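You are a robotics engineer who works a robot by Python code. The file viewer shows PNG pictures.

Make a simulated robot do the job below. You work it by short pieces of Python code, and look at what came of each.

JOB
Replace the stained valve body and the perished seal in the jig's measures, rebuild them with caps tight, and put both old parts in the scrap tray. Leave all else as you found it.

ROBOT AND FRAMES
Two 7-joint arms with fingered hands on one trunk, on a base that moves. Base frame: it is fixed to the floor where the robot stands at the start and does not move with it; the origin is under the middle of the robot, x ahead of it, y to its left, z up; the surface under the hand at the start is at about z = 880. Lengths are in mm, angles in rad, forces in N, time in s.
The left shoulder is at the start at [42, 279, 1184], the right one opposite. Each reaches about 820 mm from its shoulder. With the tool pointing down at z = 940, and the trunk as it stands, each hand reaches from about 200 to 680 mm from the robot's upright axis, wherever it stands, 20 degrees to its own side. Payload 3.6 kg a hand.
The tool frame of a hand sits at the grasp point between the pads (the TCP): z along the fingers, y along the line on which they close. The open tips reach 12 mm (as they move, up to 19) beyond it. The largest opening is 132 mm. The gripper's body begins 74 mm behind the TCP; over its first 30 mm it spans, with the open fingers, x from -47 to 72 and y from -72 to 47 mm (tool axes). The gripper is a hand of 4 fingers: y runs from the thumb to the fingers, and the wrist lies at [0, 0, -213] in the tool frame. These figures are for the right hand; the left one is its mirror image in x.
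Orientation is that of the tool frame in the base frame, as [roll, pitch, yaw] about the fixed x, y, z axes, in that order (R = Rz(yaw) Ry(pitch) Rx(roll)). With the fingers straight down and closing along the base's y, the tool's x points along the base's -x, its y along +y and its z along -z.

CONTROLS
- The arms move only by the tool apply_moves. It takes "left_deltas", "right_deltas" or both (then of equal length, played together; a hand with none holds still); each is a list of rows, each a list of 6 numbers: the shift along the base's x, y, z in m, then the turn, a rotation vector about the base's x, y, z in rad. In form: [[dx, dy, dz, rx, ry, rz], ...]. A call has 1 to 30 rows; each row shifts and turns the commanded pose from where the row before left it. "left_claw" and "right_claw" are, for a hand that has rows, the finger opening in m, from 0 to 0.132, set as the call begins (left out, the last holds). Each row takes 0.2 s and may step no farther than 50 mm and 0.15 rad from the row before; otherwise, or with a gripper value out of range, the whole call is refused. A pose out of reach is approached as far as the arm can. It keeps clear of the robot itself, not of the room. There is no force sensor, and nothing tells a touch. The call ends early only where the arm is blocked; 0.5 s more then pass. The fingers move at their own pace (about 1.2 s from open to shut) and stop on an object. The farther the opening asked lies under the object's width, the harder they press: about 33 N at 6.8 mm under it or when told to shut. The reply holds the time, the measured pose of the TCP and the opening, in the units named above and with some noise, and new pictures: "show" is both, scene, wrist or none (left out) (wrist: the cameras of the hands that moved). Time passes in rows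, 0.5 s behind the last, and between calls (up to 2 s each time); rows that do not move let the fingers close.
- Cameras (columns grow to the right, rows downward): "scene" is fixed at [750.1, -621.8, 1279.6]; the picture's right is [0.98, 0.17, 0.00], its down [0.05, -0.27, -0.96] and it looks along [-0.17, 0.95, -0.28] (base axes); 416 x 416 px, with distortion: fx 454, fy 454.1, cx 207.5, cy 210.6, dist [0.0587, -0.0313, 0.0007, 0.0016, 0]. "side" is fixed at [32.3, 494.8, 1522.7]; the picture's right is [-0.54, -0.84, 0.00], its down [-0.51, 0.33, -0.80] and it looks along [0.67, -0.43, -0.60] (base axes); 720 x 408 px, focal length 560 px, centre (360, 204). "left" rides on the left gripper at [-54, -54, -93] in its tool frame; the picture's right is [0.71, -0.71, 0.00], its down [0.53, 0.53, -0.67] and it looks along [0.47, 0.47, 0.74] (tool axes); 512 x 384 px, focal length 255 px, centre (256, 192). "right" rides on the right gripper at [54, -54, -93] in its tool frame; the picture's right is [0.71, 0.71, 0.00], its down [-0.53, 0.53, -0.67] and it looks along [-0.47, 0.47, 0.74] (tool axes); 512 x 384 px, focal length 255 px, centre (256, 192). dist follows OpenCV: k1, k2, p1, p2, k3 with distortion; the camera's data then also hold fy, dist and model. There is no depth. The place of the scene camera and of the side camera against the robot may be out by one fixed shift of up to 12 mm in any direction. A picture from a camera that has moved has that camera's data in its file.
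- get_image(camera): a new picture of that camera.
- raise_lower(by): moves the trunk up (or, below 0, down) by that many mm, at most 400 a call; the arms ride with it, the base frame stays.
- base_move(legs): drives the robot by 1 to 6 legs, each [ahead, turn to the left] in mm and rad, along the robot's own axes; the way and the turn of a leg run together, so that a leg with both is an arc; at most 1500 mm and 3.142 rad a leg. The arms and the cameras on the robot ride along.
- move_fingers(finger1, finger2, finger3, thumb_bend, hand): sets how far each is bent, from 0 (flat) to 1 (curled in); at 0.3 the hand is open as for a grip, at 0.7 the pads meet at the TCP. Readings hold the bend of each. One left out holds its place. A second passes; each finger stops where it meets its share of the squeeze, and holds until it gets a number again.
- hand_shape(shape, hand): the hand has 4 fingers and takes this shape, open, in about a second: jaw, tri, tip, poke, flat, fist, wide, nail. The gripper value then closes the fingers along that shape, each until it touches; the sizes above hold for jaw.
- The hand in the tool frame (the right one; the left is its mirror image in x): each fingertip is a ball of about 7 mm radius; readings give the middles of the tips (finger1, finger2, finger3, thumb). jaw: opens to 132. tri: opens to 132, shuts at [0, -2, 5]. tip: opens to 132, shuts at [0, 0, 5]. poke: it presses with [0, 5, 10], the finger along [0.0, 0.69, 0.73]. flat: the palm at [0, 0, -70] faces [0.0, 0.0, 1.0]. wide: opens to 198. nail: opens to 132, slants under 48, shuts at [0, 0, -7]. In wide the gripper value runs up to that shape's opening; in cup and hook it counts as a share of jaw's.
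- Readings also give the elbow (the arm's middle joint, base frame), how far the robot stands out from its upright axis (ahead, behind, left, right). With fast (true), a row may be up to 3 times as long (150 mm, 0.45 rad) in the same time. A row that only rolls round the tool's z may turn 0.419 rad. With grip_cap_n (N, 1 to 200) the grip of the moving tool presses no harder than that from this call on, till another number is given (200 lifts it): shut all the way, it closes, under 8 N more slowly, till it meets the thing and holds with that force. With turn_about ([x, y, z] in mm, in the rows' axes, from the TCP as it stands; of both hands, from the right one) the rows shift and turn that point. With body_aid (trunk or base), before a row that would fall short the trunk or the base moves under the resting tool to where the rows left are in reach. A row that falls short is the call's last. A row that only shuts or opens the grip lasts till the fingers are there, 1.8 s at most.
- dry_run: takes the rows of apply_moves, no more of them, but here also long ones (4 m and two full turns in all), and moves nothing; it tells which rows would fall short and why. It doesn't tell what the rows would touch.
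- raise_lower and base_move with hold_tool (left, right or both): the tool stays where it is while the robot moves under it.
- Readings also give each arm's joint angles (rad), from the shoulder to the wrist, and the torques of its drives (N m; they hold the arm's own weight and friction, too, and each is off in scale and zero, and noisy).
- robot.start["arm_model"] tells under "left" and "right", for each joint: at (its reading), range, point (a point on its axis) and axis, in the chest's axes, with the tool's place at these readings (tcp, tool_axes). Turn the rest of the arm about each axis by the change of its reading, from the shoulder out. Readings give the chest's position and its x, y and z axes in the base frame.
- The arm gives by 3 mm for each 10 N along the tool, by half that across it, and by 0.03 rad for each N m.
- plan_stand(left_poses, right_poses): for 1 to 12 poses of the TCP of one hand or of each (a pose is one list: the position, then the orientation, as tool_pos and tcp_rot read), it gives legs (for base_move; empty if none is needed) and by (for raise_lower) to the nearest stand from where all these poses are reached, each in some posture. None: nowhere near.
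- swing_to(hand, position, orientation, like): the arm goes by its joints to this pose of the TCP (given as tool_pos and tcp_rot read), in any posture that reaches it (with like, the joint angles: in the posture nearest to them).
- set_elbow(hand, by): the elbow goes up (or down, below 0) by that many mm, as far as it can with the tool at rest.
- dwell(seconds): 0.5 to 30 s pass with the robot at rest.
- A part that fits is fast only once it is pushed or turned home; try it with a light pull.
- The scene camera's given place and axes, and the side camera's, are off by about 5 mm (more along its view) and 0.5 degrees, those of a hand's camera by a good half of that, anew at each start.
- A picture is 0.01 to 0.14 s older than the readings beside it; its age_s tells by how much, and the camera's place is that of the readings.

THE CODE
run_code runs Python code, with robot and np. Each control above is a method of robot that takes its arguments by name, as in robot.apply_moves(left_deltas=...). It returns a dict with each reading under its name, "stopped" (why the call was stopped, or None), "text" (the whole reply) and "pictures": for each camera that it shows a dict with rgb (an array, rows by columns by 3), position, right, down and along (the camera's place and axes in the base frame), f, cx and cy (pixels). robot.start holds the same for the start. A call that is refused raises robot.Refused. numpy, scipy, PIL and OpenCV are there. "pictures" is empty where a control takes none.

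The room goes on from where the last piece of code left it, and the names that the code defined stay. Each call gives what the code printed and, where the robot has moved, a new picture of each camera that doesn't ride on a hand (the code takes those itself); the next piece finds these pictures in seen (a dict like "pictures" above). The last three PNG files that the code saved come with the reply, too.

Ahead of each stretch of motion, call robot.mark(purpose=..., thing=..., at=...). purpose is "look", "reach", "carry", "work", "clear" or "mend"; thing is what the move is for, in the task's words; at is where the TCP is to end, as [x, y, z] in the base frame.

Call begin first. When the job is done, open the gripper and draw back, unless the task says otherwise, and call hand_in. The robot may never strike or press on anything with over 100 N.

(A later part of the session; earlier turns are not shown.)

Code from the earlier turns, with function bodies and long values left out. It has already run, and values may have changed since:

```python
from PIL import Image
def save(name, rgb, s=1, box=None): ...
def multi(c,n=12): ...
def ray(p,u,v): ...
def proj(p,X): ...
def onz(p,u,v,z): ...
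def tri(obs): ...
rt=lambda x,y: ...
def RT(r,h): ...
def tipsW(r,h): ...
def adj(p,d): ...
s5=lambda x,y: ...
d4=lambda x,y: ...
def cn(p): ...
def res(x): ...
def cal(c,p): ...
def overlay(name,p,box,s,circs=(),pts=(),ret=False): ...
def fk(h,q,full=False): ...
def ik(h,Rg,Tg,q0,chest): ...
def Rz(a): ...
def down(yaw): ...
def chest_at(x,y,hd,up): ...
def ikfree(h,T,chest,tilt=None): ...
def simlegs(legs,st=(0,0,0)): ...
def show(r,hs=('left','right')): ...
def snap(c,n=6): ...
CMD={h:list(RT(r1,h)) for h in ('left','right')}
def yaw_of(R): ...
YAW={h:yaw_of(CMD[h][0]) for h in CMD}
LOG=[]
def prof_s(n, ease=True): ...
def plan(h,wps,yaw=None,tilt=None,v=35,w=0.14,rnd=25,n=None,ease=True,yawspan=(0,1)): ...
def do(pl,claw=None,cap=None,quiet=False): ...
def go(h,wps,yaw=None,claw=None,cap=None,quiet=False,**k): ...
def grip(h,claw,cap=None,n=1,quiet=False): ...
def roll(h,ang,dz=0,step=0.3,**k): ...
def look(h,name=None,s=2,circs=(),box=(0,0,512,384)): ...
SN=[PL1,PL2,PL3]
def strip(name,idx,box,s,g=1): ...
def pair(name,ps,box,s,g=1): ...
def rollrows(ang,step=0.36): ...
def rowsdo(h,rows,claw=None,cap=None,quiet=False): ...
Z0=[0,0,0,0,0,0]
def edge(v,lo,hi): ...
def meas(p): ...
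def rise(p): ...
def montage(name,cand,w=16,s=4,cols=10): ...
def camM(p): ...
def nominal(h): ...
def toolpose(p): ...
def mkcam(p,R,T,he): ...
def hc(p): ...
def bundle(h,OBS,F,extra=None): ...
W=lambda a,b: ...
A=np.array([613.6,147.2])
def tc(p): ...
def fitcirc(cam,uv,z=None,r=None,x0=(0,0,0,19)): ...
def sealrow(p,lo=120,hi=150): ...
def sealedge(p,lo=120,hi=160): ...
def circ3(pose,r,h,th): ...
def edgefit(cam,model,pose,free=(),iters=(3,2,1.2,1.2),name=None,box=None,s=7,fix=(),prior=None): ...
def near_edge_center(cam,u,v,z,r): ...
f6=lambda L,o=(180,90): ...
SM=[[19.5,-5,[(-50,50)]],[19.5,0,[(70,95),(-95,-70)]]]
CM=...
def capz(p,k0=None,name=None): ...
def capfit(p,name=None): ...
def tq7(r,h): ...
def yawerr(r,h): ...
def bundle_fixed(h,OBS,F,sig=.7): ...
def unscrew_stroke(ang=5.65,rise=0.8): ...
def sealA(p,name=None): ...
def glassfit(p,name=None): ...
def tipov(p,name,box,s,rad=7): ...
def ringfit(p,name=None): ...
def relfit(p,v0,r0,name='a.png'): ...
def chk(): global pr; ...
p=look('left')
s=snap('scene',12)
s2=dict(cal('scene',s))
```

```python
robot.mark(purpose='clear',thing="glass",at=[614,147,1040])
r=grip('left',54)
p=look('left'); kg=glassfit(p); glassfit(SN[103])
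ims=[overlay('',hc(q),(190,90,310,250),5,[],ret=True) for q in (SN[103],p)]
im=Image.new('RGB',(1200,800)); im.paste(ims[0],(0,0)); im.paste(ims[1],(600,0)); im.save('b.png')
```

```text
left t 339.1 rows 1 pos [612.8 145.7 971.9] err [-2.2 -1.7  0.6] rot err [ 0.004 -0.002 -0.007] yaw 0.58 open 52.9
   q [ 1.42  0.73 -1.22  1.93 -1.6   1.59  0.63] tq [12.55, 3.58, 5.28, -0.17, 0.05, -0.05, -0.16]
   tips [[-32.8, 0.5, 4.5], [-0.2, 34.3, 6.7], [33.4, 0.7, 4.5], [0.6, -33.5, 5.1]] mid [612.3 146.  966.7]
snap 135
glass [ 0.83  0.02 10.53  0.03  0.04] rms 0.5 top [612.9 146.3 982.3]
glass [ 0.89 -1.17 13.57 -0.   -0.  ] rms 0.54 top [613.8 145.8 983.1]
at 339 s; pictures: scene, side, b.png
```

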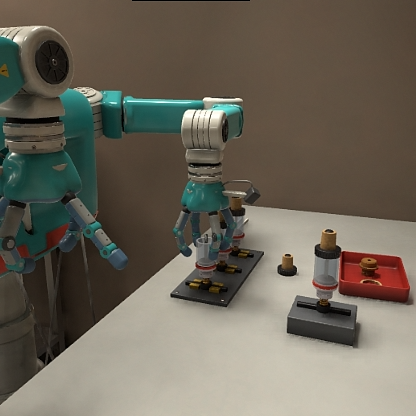

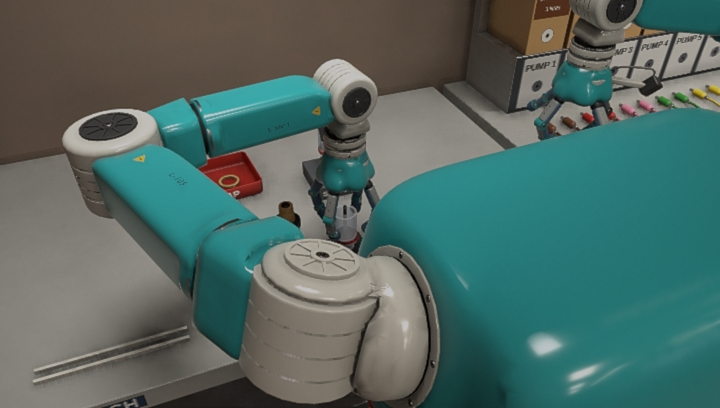

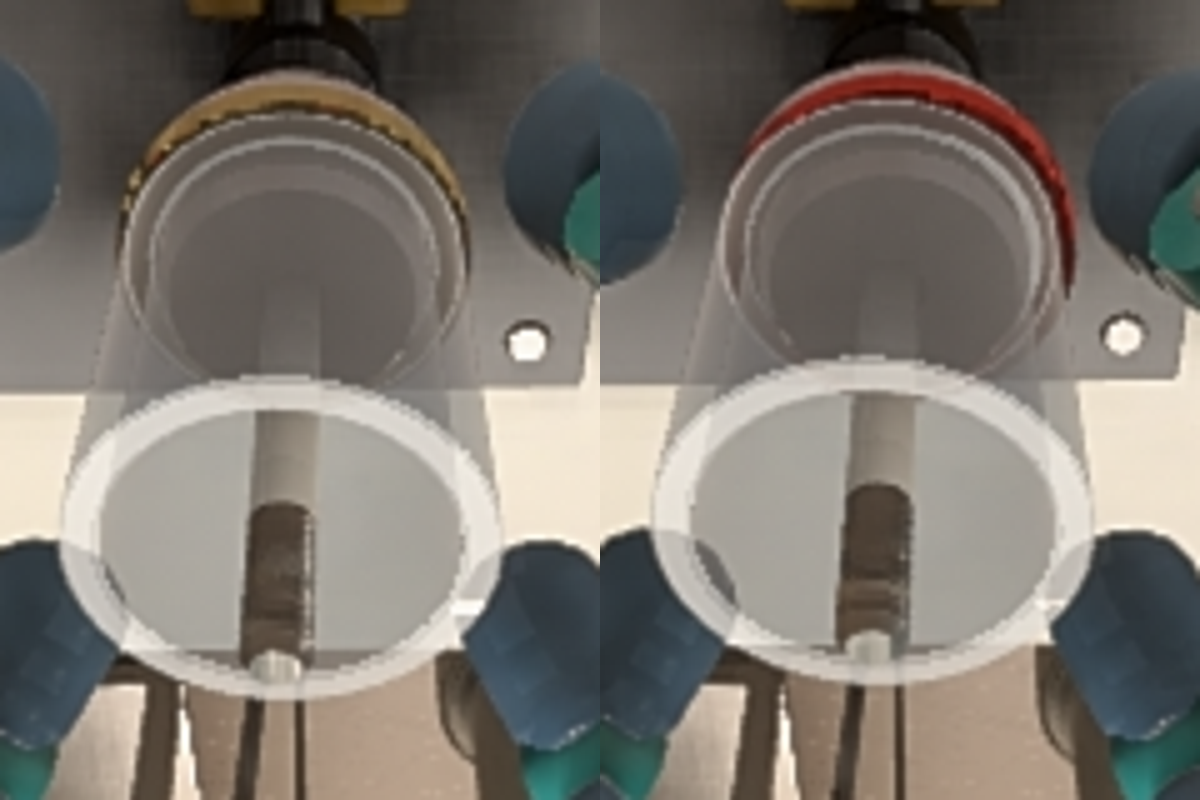

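```python
robot.mark(purpose='reach',thing="cap on the bench",at=[765,263,894])
r=go('left',[[615,147.4,1050],[765.5,263.8,1050],[765.5,263.8,912]],yaw=1.7,rnd=38,v=40,yawspan=(0.2,0.85))
p=look('left')
k,_=edgefit(hc(p),CM,[764.7,262.8,881.2,0,0],iters=(3,2,1.5,1.2),name='a.png',box=(180,60,320,230),s=5)
```

```text
left t 342.7 rows 16 pos [764.  263.9 910.6] err [-1.5  0.1 -1.4] rot err [ 0.002  0.001 -0.012] yaw 1.7 open 53.5
   q [ 1.3   0.87 -1.28  1.45 -1.63  1.45  1.11] tq [13.48, 4.89, 4.74, 0.36, -0.04, -0.08, -0.15]
   tips [[-32.8, 0.5, 4.5], [-0.2, 34.3, 6.7], [33.6, 0.1, 5.2], [0.6, -33.5, 5.1]] mid [763.7 263.6 905.2]
snap 136
pose [764.68  265.172 881.269   0.003   0.009] rms 0.26 [(19.6, 0), (np.float64(19.22), 10.5), (np.float64(10.23), np.float64(36.52)), (12, np.float64(11.37))]
at 343 s; pictures: scene, side, a.png
```

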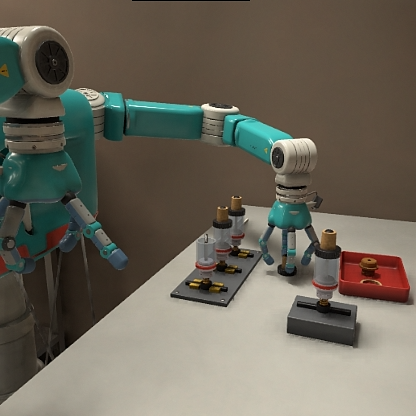

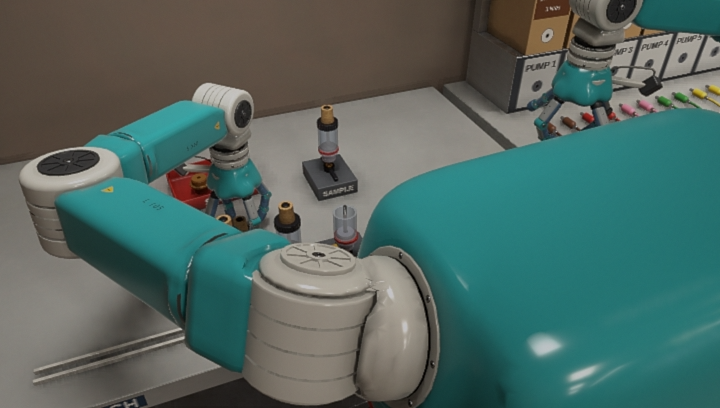

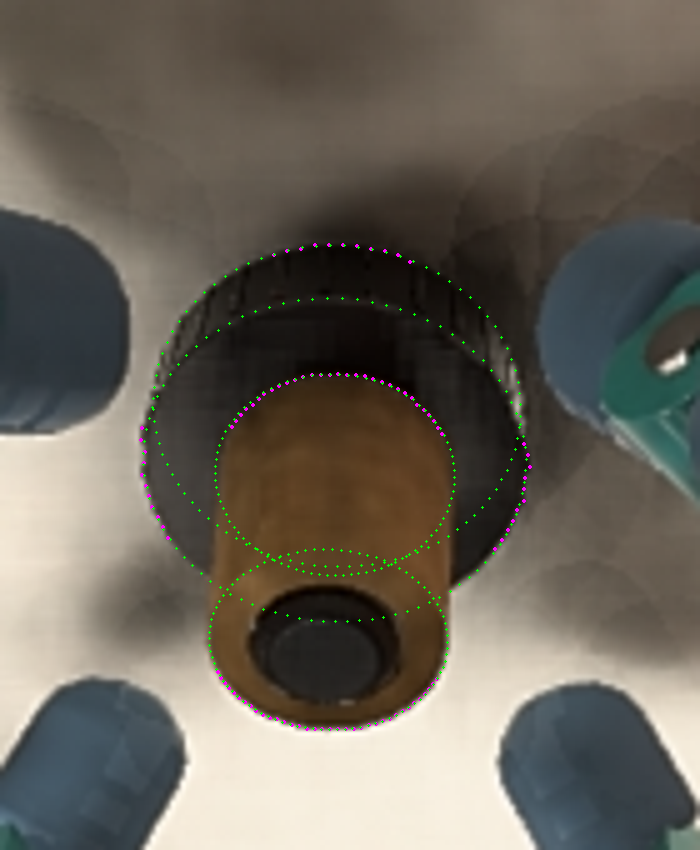

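```python
r=go('left',[[765.9,264.8,893.8]],yaw=1.7,v=7)
r=grip('left',25,cap=14)
p=look('left'); kc=capfit(p)
ok=abs(kc[3])<.04 and abs(kc[4])<.04 and -13.5<kc[2]<-9
if ok:
    robot.mark(purpose='carry',thing="cap, onto the rod of the open measure",at=[614,147,1000])
    r=go('left',[[765.9,264.8,1055],[614.8,148.4,1055],[614.8,148.4,1020]],yaw=2.77,rnd=38,v=38,yawspan=(0.15,0.85))
    p=look('left'); kc=capfit(p)
    overlay('a.png',hc(p),(170,40,340,260),5,[(613.6,147.2,982.5,18.15),(613.6,147.2,937.3,19.5)])
```

```text
left t 343.7 rows 4 pos [763.7 264.5 894. ] err [-2.2 -0.3  0.2] rot err [ 0.002  0.001 -0.012] yaw 1.7 open 53.5
   q [ 1.28  0.86 -1.29  1.43 -1.65  1.42  1.1 ] tq [13.7, 5.33, 4.94, 0.39, 0.02, -0.05, -0.18]
   tips [[-32.8, 0.5, 4.5], [-0.2, 34.3, 6.7], [33.6, 0.1, 5.2], [0.6, -33.5, 5.1]] mid [763.4 264.2 888.6]
left t 344.7 rows 1 pos [763.7 264.8 894. ] err [-2.2  0.   0.2] rot err [ 0.002  0.001 -0.012] yaw 1.7 open 35.1
   q [ 1.28  0.86 -1.29  1.43 -1.65  1.42  1.1 ] tq [13.95, 4.57, 5.05, 0.22, 0.04, -0.02, -0.14]
   tips [[-23.8, -0.3, 5.1], [0.0, 23.0, 4.6], [22.6, 0.2, 4.0], [-0.1, -23.3, 4.9]] mid [763.8 265.1 889.4]
snap 137
cap [  0.73  -0.14 -11.24   0.    -0.01] rms 0.29 bottom [763.7 265.4 882.4]
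left t 348.2 rows 14 pos [ 612.2  147.6 1018.7] err [-2.6 -0.8 -1.3] rot err [ 0.003  0.004 -0.004] yaw 2.77 open 35.0
   q [ 1.55  0.78 -1.23  1.92 -1.46  1.59  2.81] tq [12.77, 4.1, 5.34, -0.38, 0.2, 0.06, -0.17]
   tips [[-22.2, -0.3, 4.3], [0.0, 23.0, 4.6], [22.9, 0.0, 4.8], [-0.1, -23.3, 4.9]] mid [ 612.4  147.7 1014. ]
snap 138
cap [  0.5   -0.06 -11.22   0.01  -0.01] rms 0.26 bottom [ 611.6  148.2 1008.1]
at 348 s; pictures: scene, side, a.png
```

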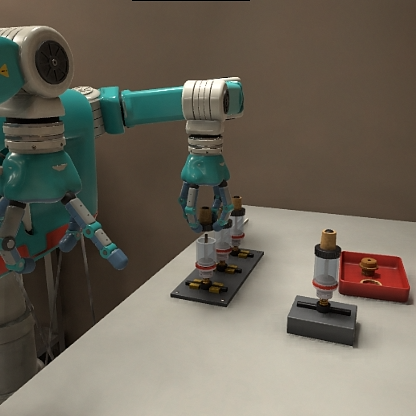

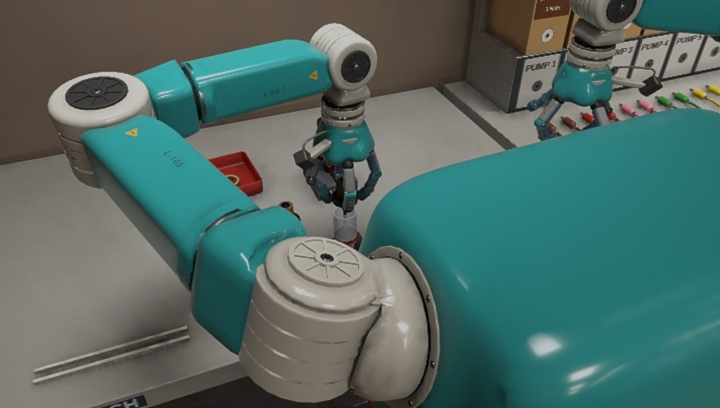

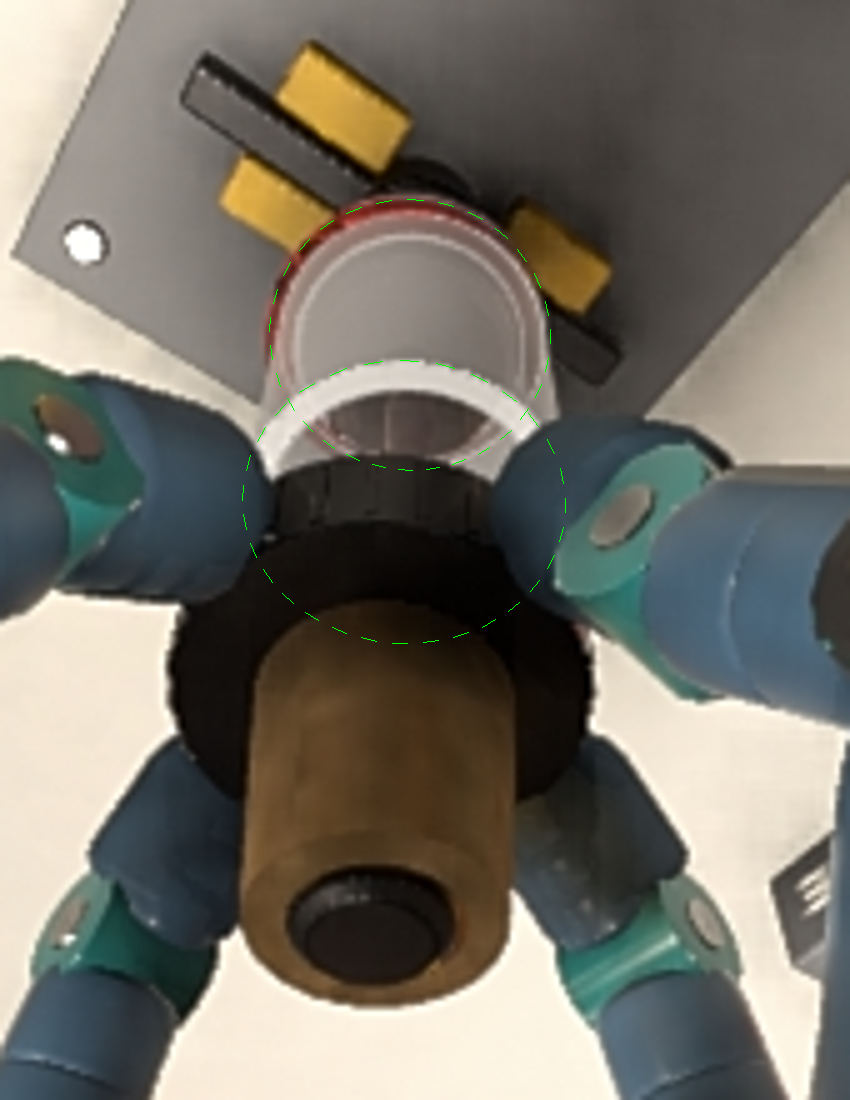

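```python
r=go('left',[[616.2,147.5,1010.5]],yaw=2.77,v=3)
p=look('left'); kc=capfit(p)
GM2=[[18.15,0,[(-40,40)]],[15.15,0,[(-35,35)]],[18.15,-44,[(-70,70)]]]
k,_=edgefit(hc(p),GM2,[613.6,147.2,982.5,0,0],iters=(2.5,1.5,1.2),fix=(2,3,4),name='a.png',box=(190,60,320,200),s=7)
s=snap('scene',12); s2=dict(cal('scene',s)); s2['rgb']=(255*(s['rgb']/255.)**0.7).astype(np.uint8)
overlay('c.png',s2,(180,205,235,280),14,[])
```

```text
left t 349.4 rows 5 pos [ 614.7  146.4 1009.1] err [-1.5 -1.1 -1.4] rot err [ 0.003  0.004 -0.004] yaw 2.77 open 35.1
   q [ 1.53  0.77 -1.24  1.92 -1.48  1.58  2.81] tq [12.8, 3.54, 5.22, -0.38, 0.05, -0.04, -0.16]
   tips [[-22.2, -0.3, 4.3], [0.0, 23.0, 4.6], [22.9, 0.0, 4.8], [-0.1, -23.3, 4.9]] mid [ 614.9  146.5 1004.4]
snap 139
cap [  0.53  -0.05 -11.26   0.01  -0.01] rms 0.25 bottom [614.  147.3 997.8]
pose [614.098 147.627 982.5     0.      0.   ] rms 0.5 [(18.15, 0), (15.15, 0), (18.15, -44)]
at 349 s; pictures: scene, side, a.png, c.png
```

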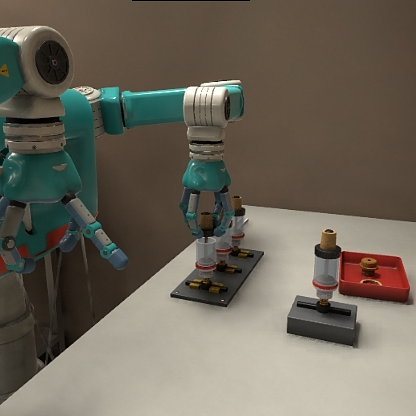

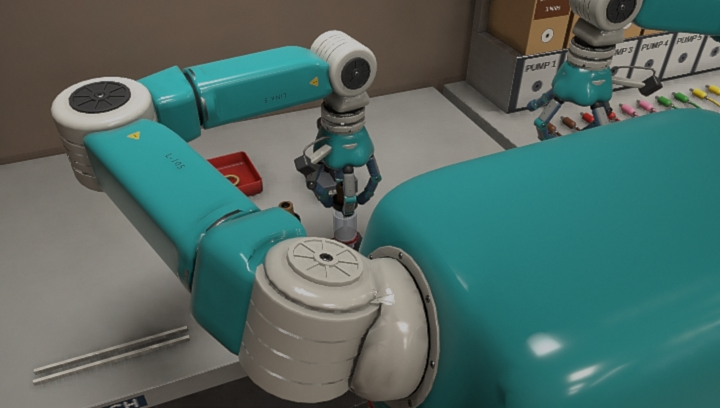

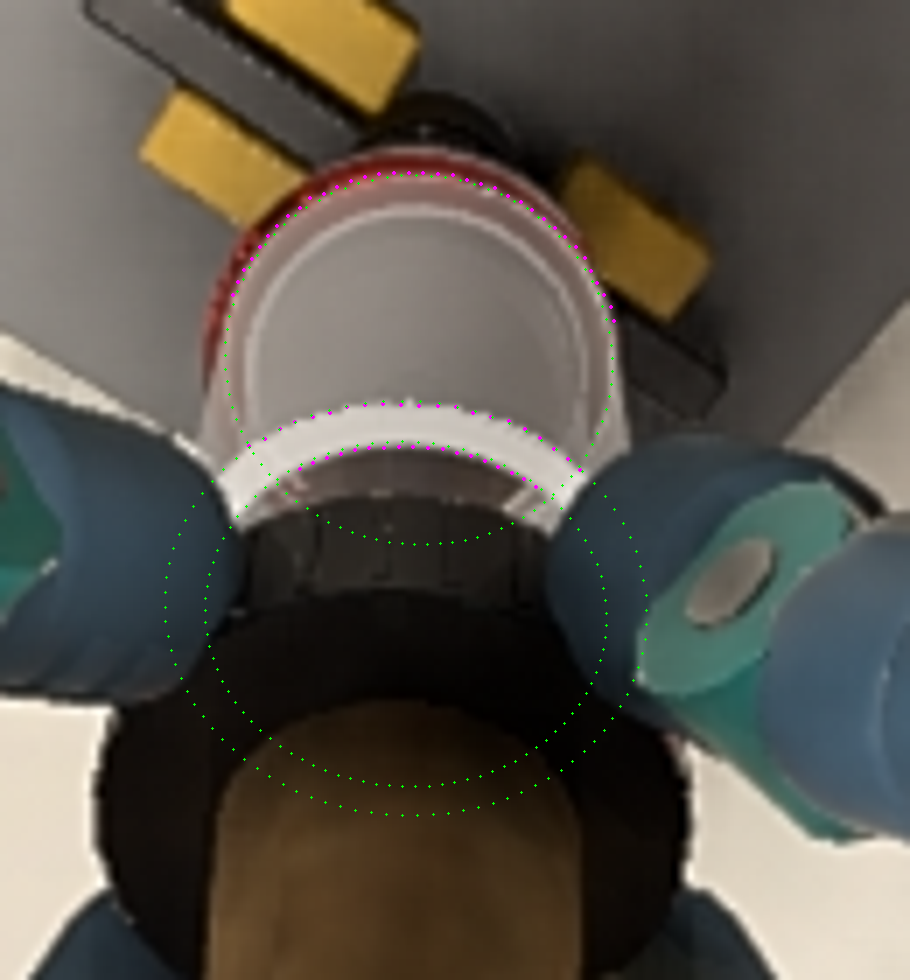

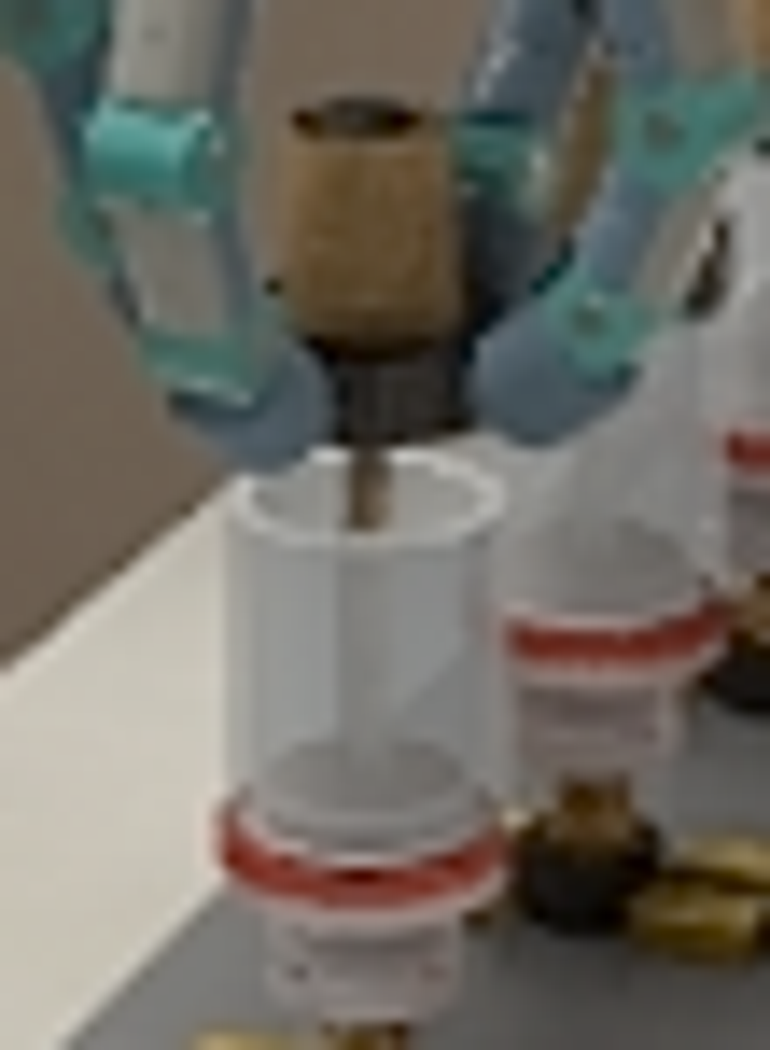

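```python
r=go('left',[[616.0,147.8,999.0]],yaw=2.77,v=3)
p=look('left'); kc=capfit(p)
overlay('a.png',hc(p),(170,40,340,260),5,[(613.9,147.4,937.3,19.5)])
s=snap('scene',12); s2=dict(cal('scene',s)); s2['rgb']=(255*(s['rgb']/255.)**0.7).astype(np.uint8)
overlay('c.png',s2,(180,205,235,280),14,[])
```

```text
left t 350.9 rows 5 pos [ 614.9  146.5 1000.3] err [-1.1 -1.3  1.3] rot err [ 0.002  0.001 -0.005] yaw 2.77 open 35.3
   q [ 1.52  0.77 -1.25  1.92 -1.5   1.57  2.81] tq [10.8, 3.51, 3.87, -0.32, 0.16, 0.02, -0.21]
   tips [[-22.2, -0.3, 4.3], [0.0, 23.0, 4.6], [22.4, 0.6, 4.0], [-0.5, -22.0, 4.6]] mid [614.7 146.2 995.9]
snap 140
cap [  0.49  -0.01 -10.88   0.01  -0.01] rms 0.22 bottom [614.1 147.1 989.1]
at 351 s; pictures: scene, side, a.png, c.png
```

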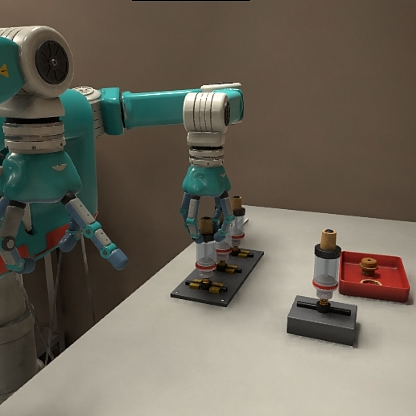

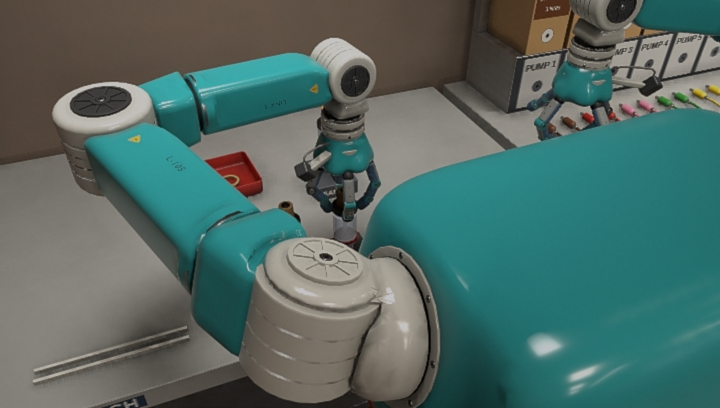

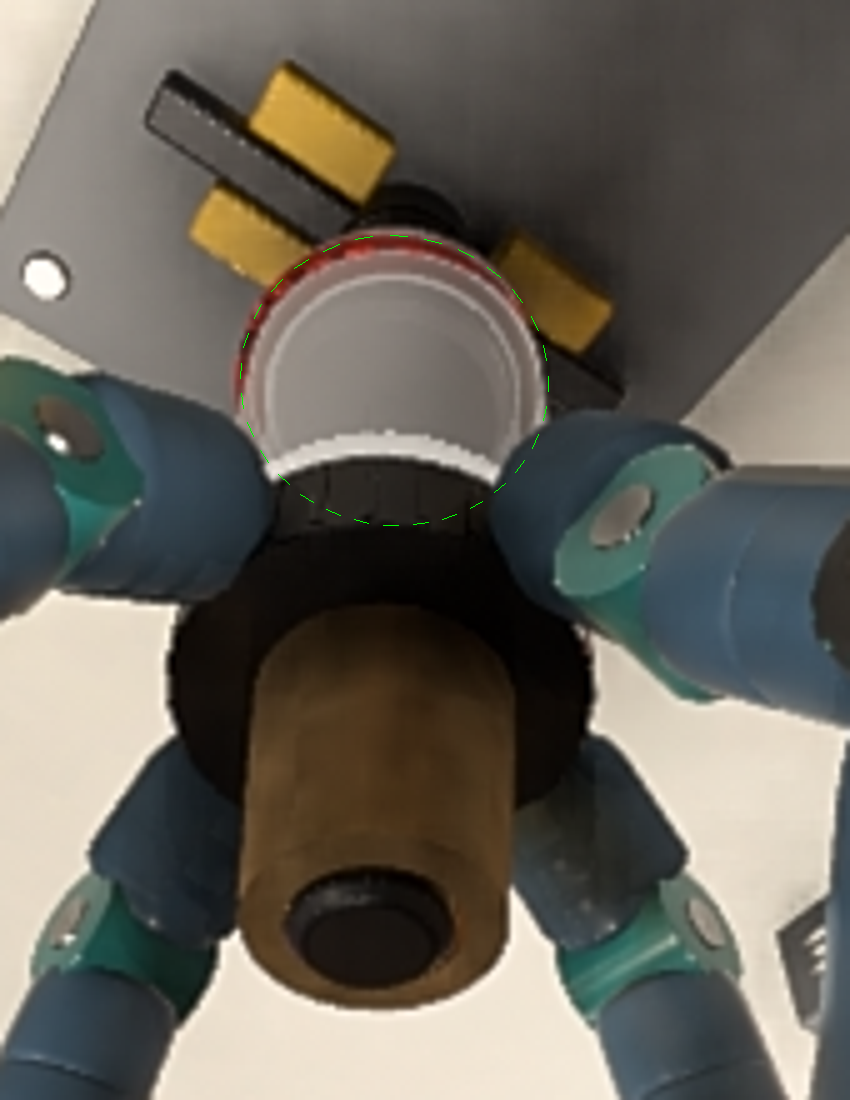

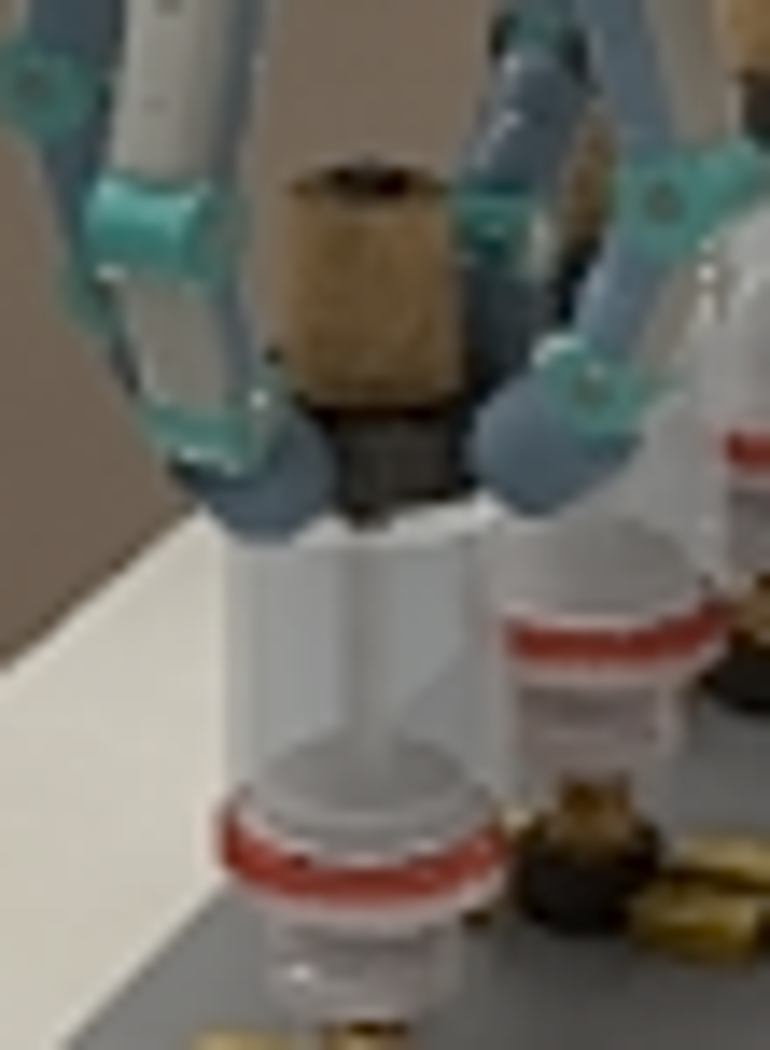

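```python
robot.mark(purpose='work',thing="screw the cap tight on the measure with the new seal",at=[614,147,996])
rows=rollrows(-5.65,.41); n=len(rows)
for w in rows: w[0]=-0.0008/n; w[1]=0.0006/n; w[2]=-0.0014/n
r=rowsdo('left',rows,cap=20); print(tq7(r,'left'),yawerr(r,'left'))
p=look('left'); kc=capfit(p)
overlay('a.png',hc(p),(170,40,340,260),5,[(613.9,147.4,937.3,19.5)])
```

```text
left t 354.9 rows 17 pos [613.2 147.5 998.7] err [-2.  -0.9  1.1] rot err [-0.005  0.001 -0.007] yaw -2.88 open 35.6
   q [ 1.45  0.75 -1.18  1.92 -1.55  1.63 -2.84] tq [10.84, 2.74, 3.82, -0.35, 0.11, -0.08, -0.25]
   tips [[-22.2, -0.3, 4.3], [0.0, 23.0, 4.6], [21.6, -0.8, 4.1], [-0.1, -21.4, 4.1]] mid [613.1 147.3 994.4]
-0.25 -0.0065880471506977525
snap 141
cap [  0.5    0.04 -10.48   0.    -0.01] rms 0.25 bottom [613.6 147.5 988. ]
at 355 s; pictures: scene, side, a.png
```

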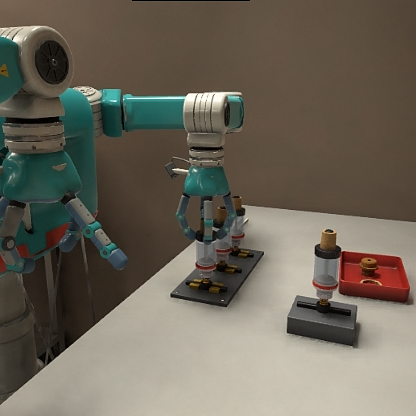

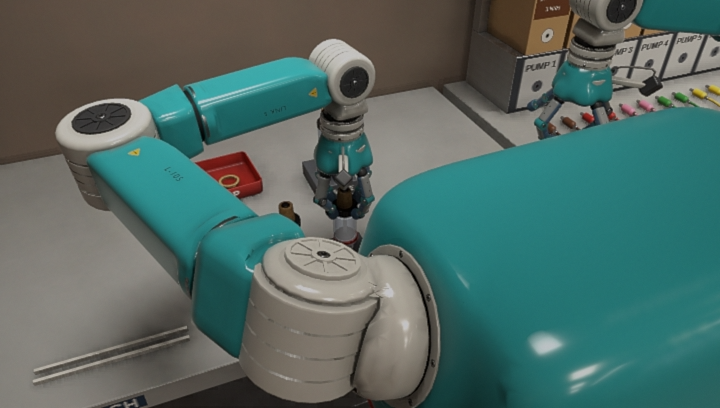

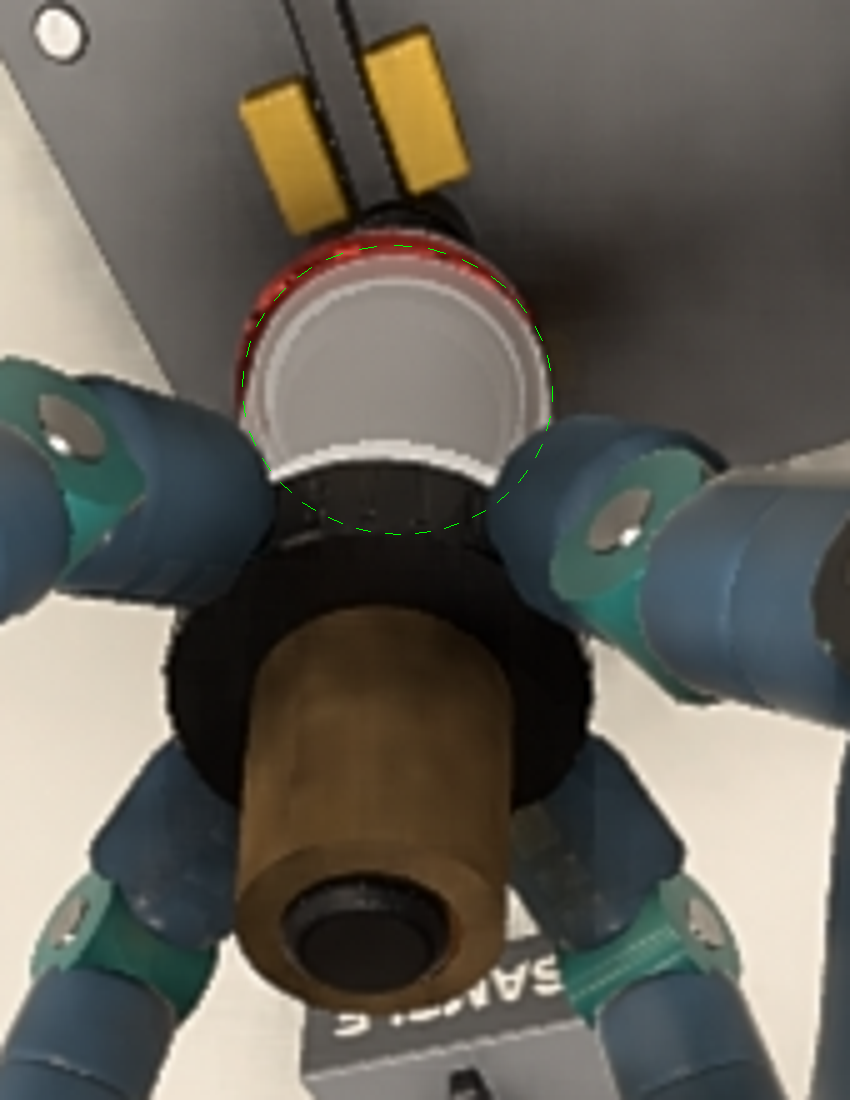

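```python
def screw_stroke(ang=5.65,cap=20,back=5.65,up=0.8,dn=1.7):
    rows=rollrows(back,.41)
    for w in rows: w[2]=up/1000/len(rows)
    rowsdo('left',[Z0,Z0]+rows,claw=56,quiet=True)
    r=grip('left',25,cap=cap,quiet=True)
    rows=rollrows(-ang,.41)
    for w in rows: w[2]=-dn/1000/len(rows)
    r=rowsdo('left',rows,quiet=True)
    print(RT(r,'left')[1].round(1),CMD['left'][1].round(1),r['left_opening'],tq7(r,'left'),round(yawerr(r,'left'),3),r['left_joint torques'][:3],r['stopped'])
    return r
for i in range(3):
    r=screw_stroke(cap=20 if i<2 else 200)
    p=look('left'); capfit(p)
    if r['stopped'] or tq7(r,'left')<-0.45: break
overlay('a.png',hc(p),(170,40,340,260),5,[(613.9,147.4,937.3,19.5)])
```

```text
[615.  148.  995.5] [615.2 148.4 996.7] 37.8 -0.16 -0.005 [13.12, 4.25, 5.3] None
snap 142
cap [-0.03 -0.01 -7.39  0.03 -0.  ] rms 0.29 bottom [615.  148.4 988.5]
[613.2 147.  994.1] [615.2 148.4 995.8] 34.4 -0.23 -0.006 [13.09, 3.1, 5.0] None
snap 143
cap [-0.47  0.15 -7.06  0.02  0.02] rms 0.3 bottom [613.6 147.5 986.4]
[613.5 147.4 991.3] [615.2 148.4 994.9] 38.3 -0.25 -0.003 [12.17, 4.01, 5.21] None
snap 144
cap [ 0.12  0.02 -4.82  0.02  0.03] rms 0.33 bottom [613.5 147.5 986.5]
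at 385 s; pictures: scene, side, a.png
```

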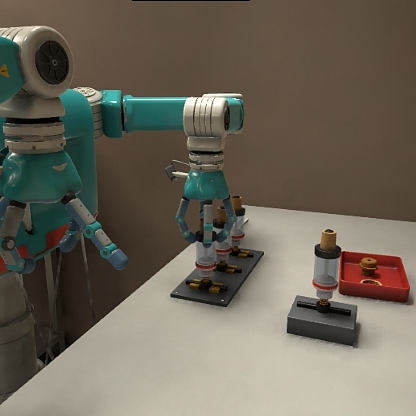

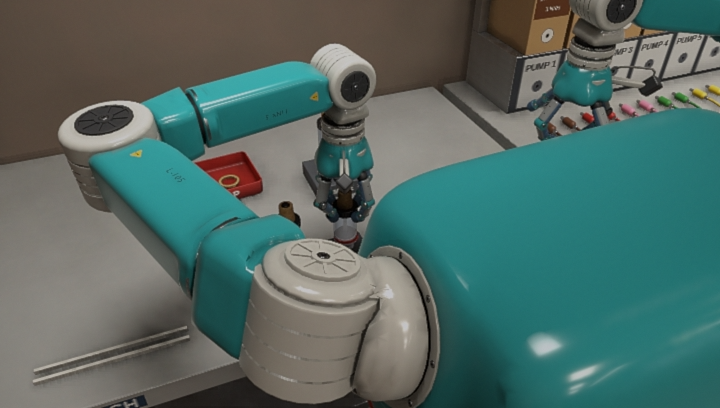

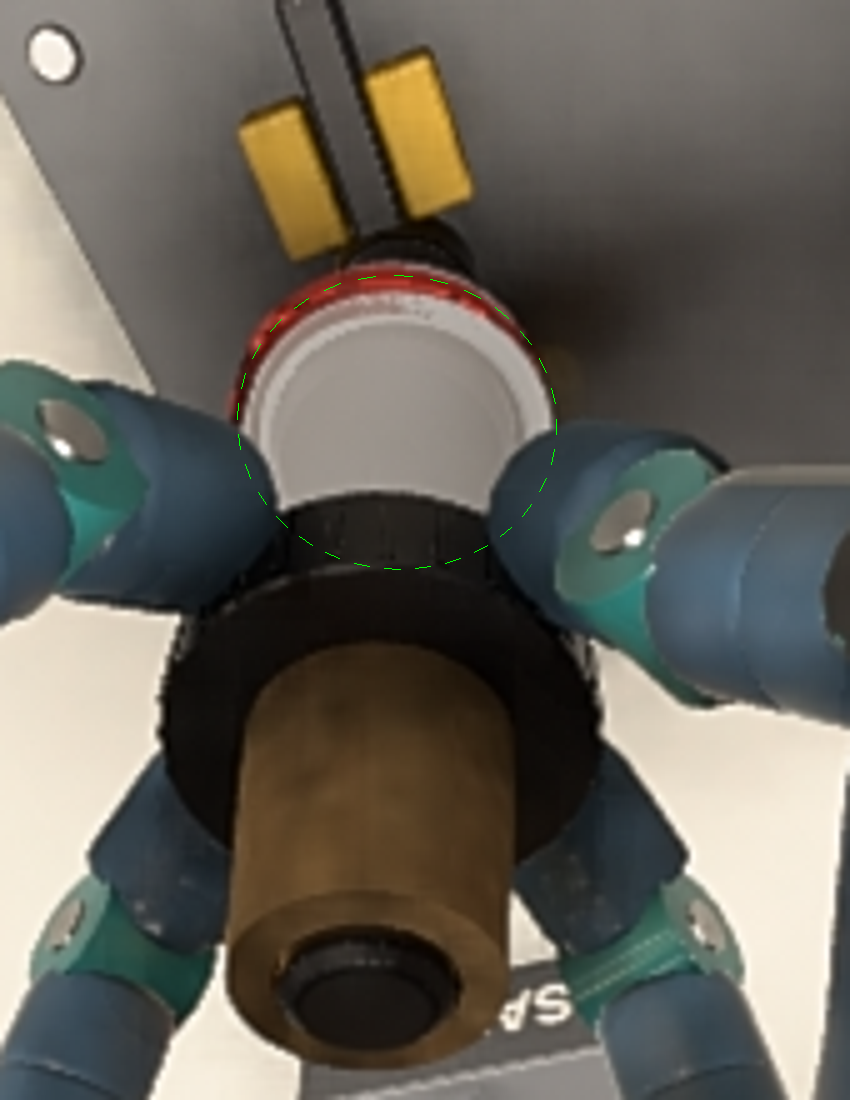

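```python
rows=rollrows(5.65,.41)
for w in rows: w[2]=0.0035/len(rows)
r=rowsdo('left',[Z0,Z0]+rows,claw=56,quiet=True)
p=look('left'); kc=capfit(p); print(RT(r,'left')[1],CMD['left'][1])
overlay('a.png',hc(p),(170,40,340,260),5,[(613.9,147.4,937.3,19.5)])
```

```text
snap 145
cap [-0.19 -0.13 -9.5  -0.01  0.02] rms 0.24 bottom [614.6 147.8 984.3]
[615.  147.6 993.3] [615.2 148.4 998.4]
at 390 s; pictures: scene, side, a.png
```

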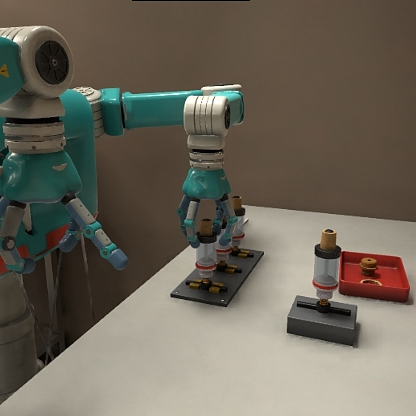

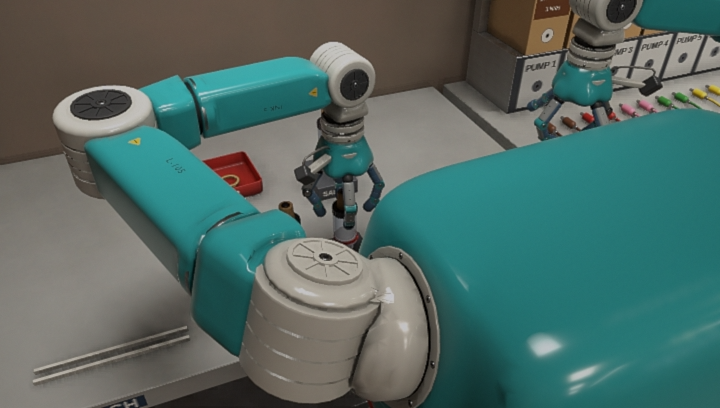

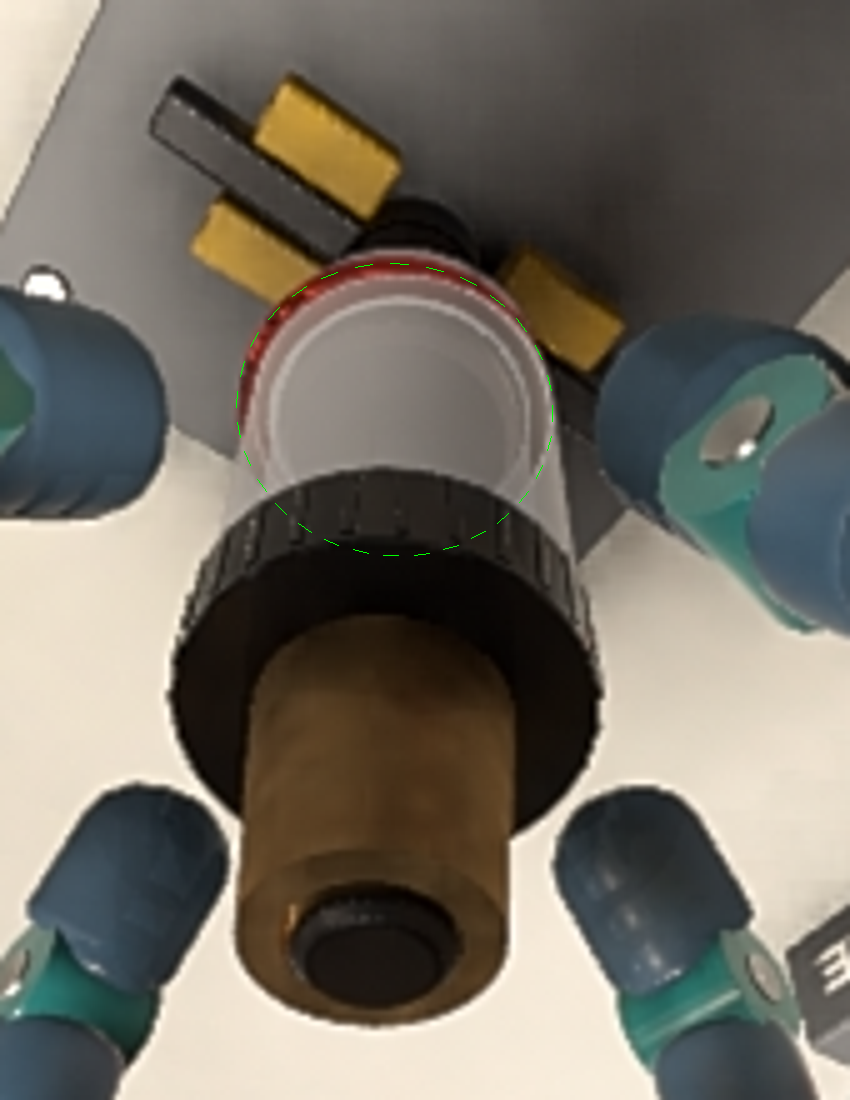

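```python
r=rowsdo('left',[[0,0,0.0012,0,0,0],Z0],claw=25,cap=200,quiet=True)
rows=rollrows(-2.7,.41)
for w in rows: w[2]=-0.0008/len(rows)
r=rowsdo('left',rows,quiet=True); tot=22.6+2.7
print(round(tot,2),RT(r,'left')[1].round(1),r['left_opening'],tq7(r,'left'),round(yawerr(r,'left'),3))
p=look('left'); kc=capfit(p)
while tq7(r,'left')>-0.92 and YAW['left']>-2.55:
    t=tq7(r,'left'); a=0.7 if t>-0.36 else float(np.clip((t+1.0)/0.55,0.15,0.7))
    a=min(a,YAW['left']+2.88)
    r=rowsdo('left',[[0,0,0,0,0,-a/3]]*3,quiet=True); tot+=a
    print(round(tot,2),RT(r,'left')[1].round(1),r['left_opening'],tq7(r,'left'),round(yawerr(r,'left'),3),r['stopped'])
    if r['stopped']: break
p=look('left'); kc=capfit(p)
overlay('a.png',hc(p),(170,40,340,260),5,[(613.9,147.4,937.3,19.5)])
```

```text
25.3 [614.7 148.8 994. ] 36.7 -0.15 -0.005
snap 146
cap [ 0.14 -0.27 -8.31 -0.01  0.03] rms 0.35 bottom [614.3 148.2 986.1]
26.0 [614.5 148.7 994.2] 36.6 -0.25 -0.001 None
26.7 [614.8 148.7 994.5] 36.6 -0.57 0.003 None
27.4 [614.7 147.7 994.9] 35.1 -0.26 -0.004 None
28.1 [615.4 147.5 996.4] 34.7 -0.25 -0.001 None
snap 147
cap [ 0.25 -0.1  -7.86  0.04  0.  ] rms 0.58 bottom [614.8 147.2 987.8]
at 398 s; pictures: scene, side, a.png
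```

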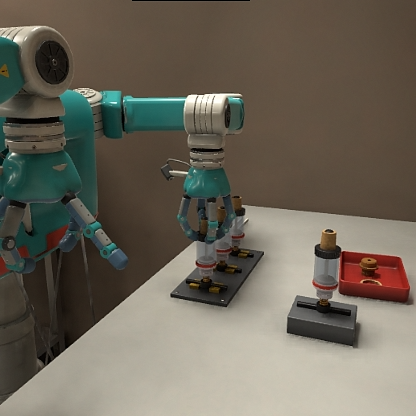

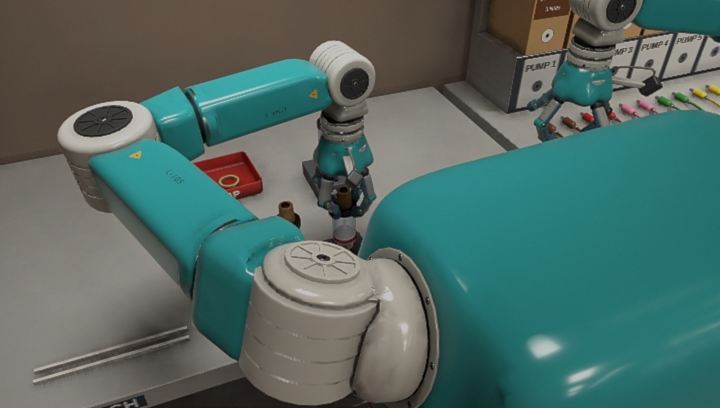

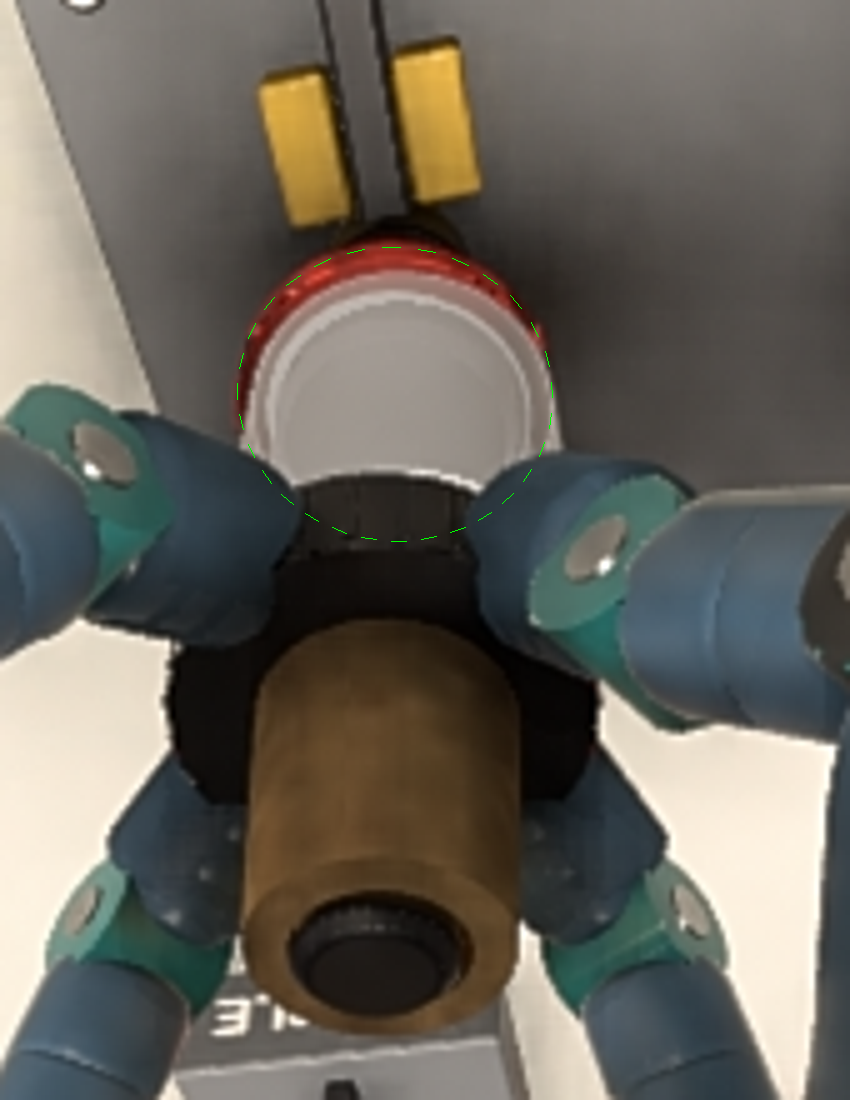

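```python
for r_ in LOG[-6:]:
    print(r_['time'],r_['left_tool_pos'],r_['left_opening'],r_['left_bend'],r_['left_fingertips'],r_['left_joint torques'])
def bright(c,g=.55):
    c=dict(c); c['rgb']=(255*(c['rgb']/255.)**g).astype(np.uint8); return c
ims=[overlay('',bright(hc(q)),(170,60,340,260),4,[],ret=True) for q in (SN[146],SN[147])]
im=Image.new('RGB',(1360,800)); im.paste(ims[0],(0,0)); im.paste(ims[1],(680,0)); im.save('b.png')
s=snap('scene',12); s2=bright(cal('scene',s),.7)
overlay('c.png',s2,(175,200,245,300),11,[(613.9,147.4,932,18.5),(613.9,147.4,984.5,19.6),(613.9,147.4,1022,10)])
sd=snap('side',12); overlay('a.png',bright(sd,.7),(300,160,390,260),10,[])
```

```text
390.8 [614.7, 149.1, 995.3] 36.7 [0.61, 0.61, 0.61, 0.59] [[-23.2, 0.1, 4.2], [0.0, 23.6, 4.4], [22.9, -0.5, 3.8], [-0.1, -21.6, 4.4]] [12.57, 3.32, 5.4, -0.46, 0.04, 0.0, -0.17]
393.3 [614.7, 148.8, 994.0] 36.7 [0.61, 0.61, 0.61, 0.59] [[-23.2, 0.1, 4.2], [0.0, 23.6, 4.4], [22.9, -0.5, 3.8], [-0.1, -21.6, 4.4]] [12.84, 3.57, 5.12, -0.45, 0.05, 0.07, -0.15]
394.7 [614.5, 148.7, 994.2] 36.6 [0.61, 0.61, 0.61, 0.59] [[-21.7, -0.5, 4.1], [0.0, 23.6, 4.4], [22.5, 0.1, 4.0], [-0.1, -21.6, 4.4]] [13.34, 4.43, 5.95, -0.29, 0.1, 0.06, -0.25]
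395.7 [614.8, 148.7, 994.5] 36.6 [0.61, 0.61, 0.61, 0.59] [[-21.7, -0.5, 4.1], [0.0, 23.6, 4.4], [22.5, 0.1, 4.0], [-0.1, -21.6, 4.4]] [13.5, 3.92, 6.3, -0.39, 0.06, 0.04, -0.57]
396.7 [614.7, 147.7, 994.9] 35.1 [0.64, 0.64, 0.64, 0.6] [[-18.9, -0.6, 2.2], [-0.5, 18.8, 2.1], [19.1, -0.6, 3.0], [0.3, -18.6, 2.1]] [13.63, 3.93, 5.74, 0.04, 0.13, -0.24, -0.26]
397.8 [615.4, 147.5, 996.4] 34.7 [0.64, 0.64, 0.64, 0.6] [[-18.9, -0.6, 2.2], [0.1, 19.2, 2.8], [19.1, -0.6, 3.0], [0.3, -18.6, 2.1]] [12.58, 2.89, 5.46, 0.01, 0.18, -0.3, -0.25]
at 401 s; pictures: b.png, c.png, a.png
```

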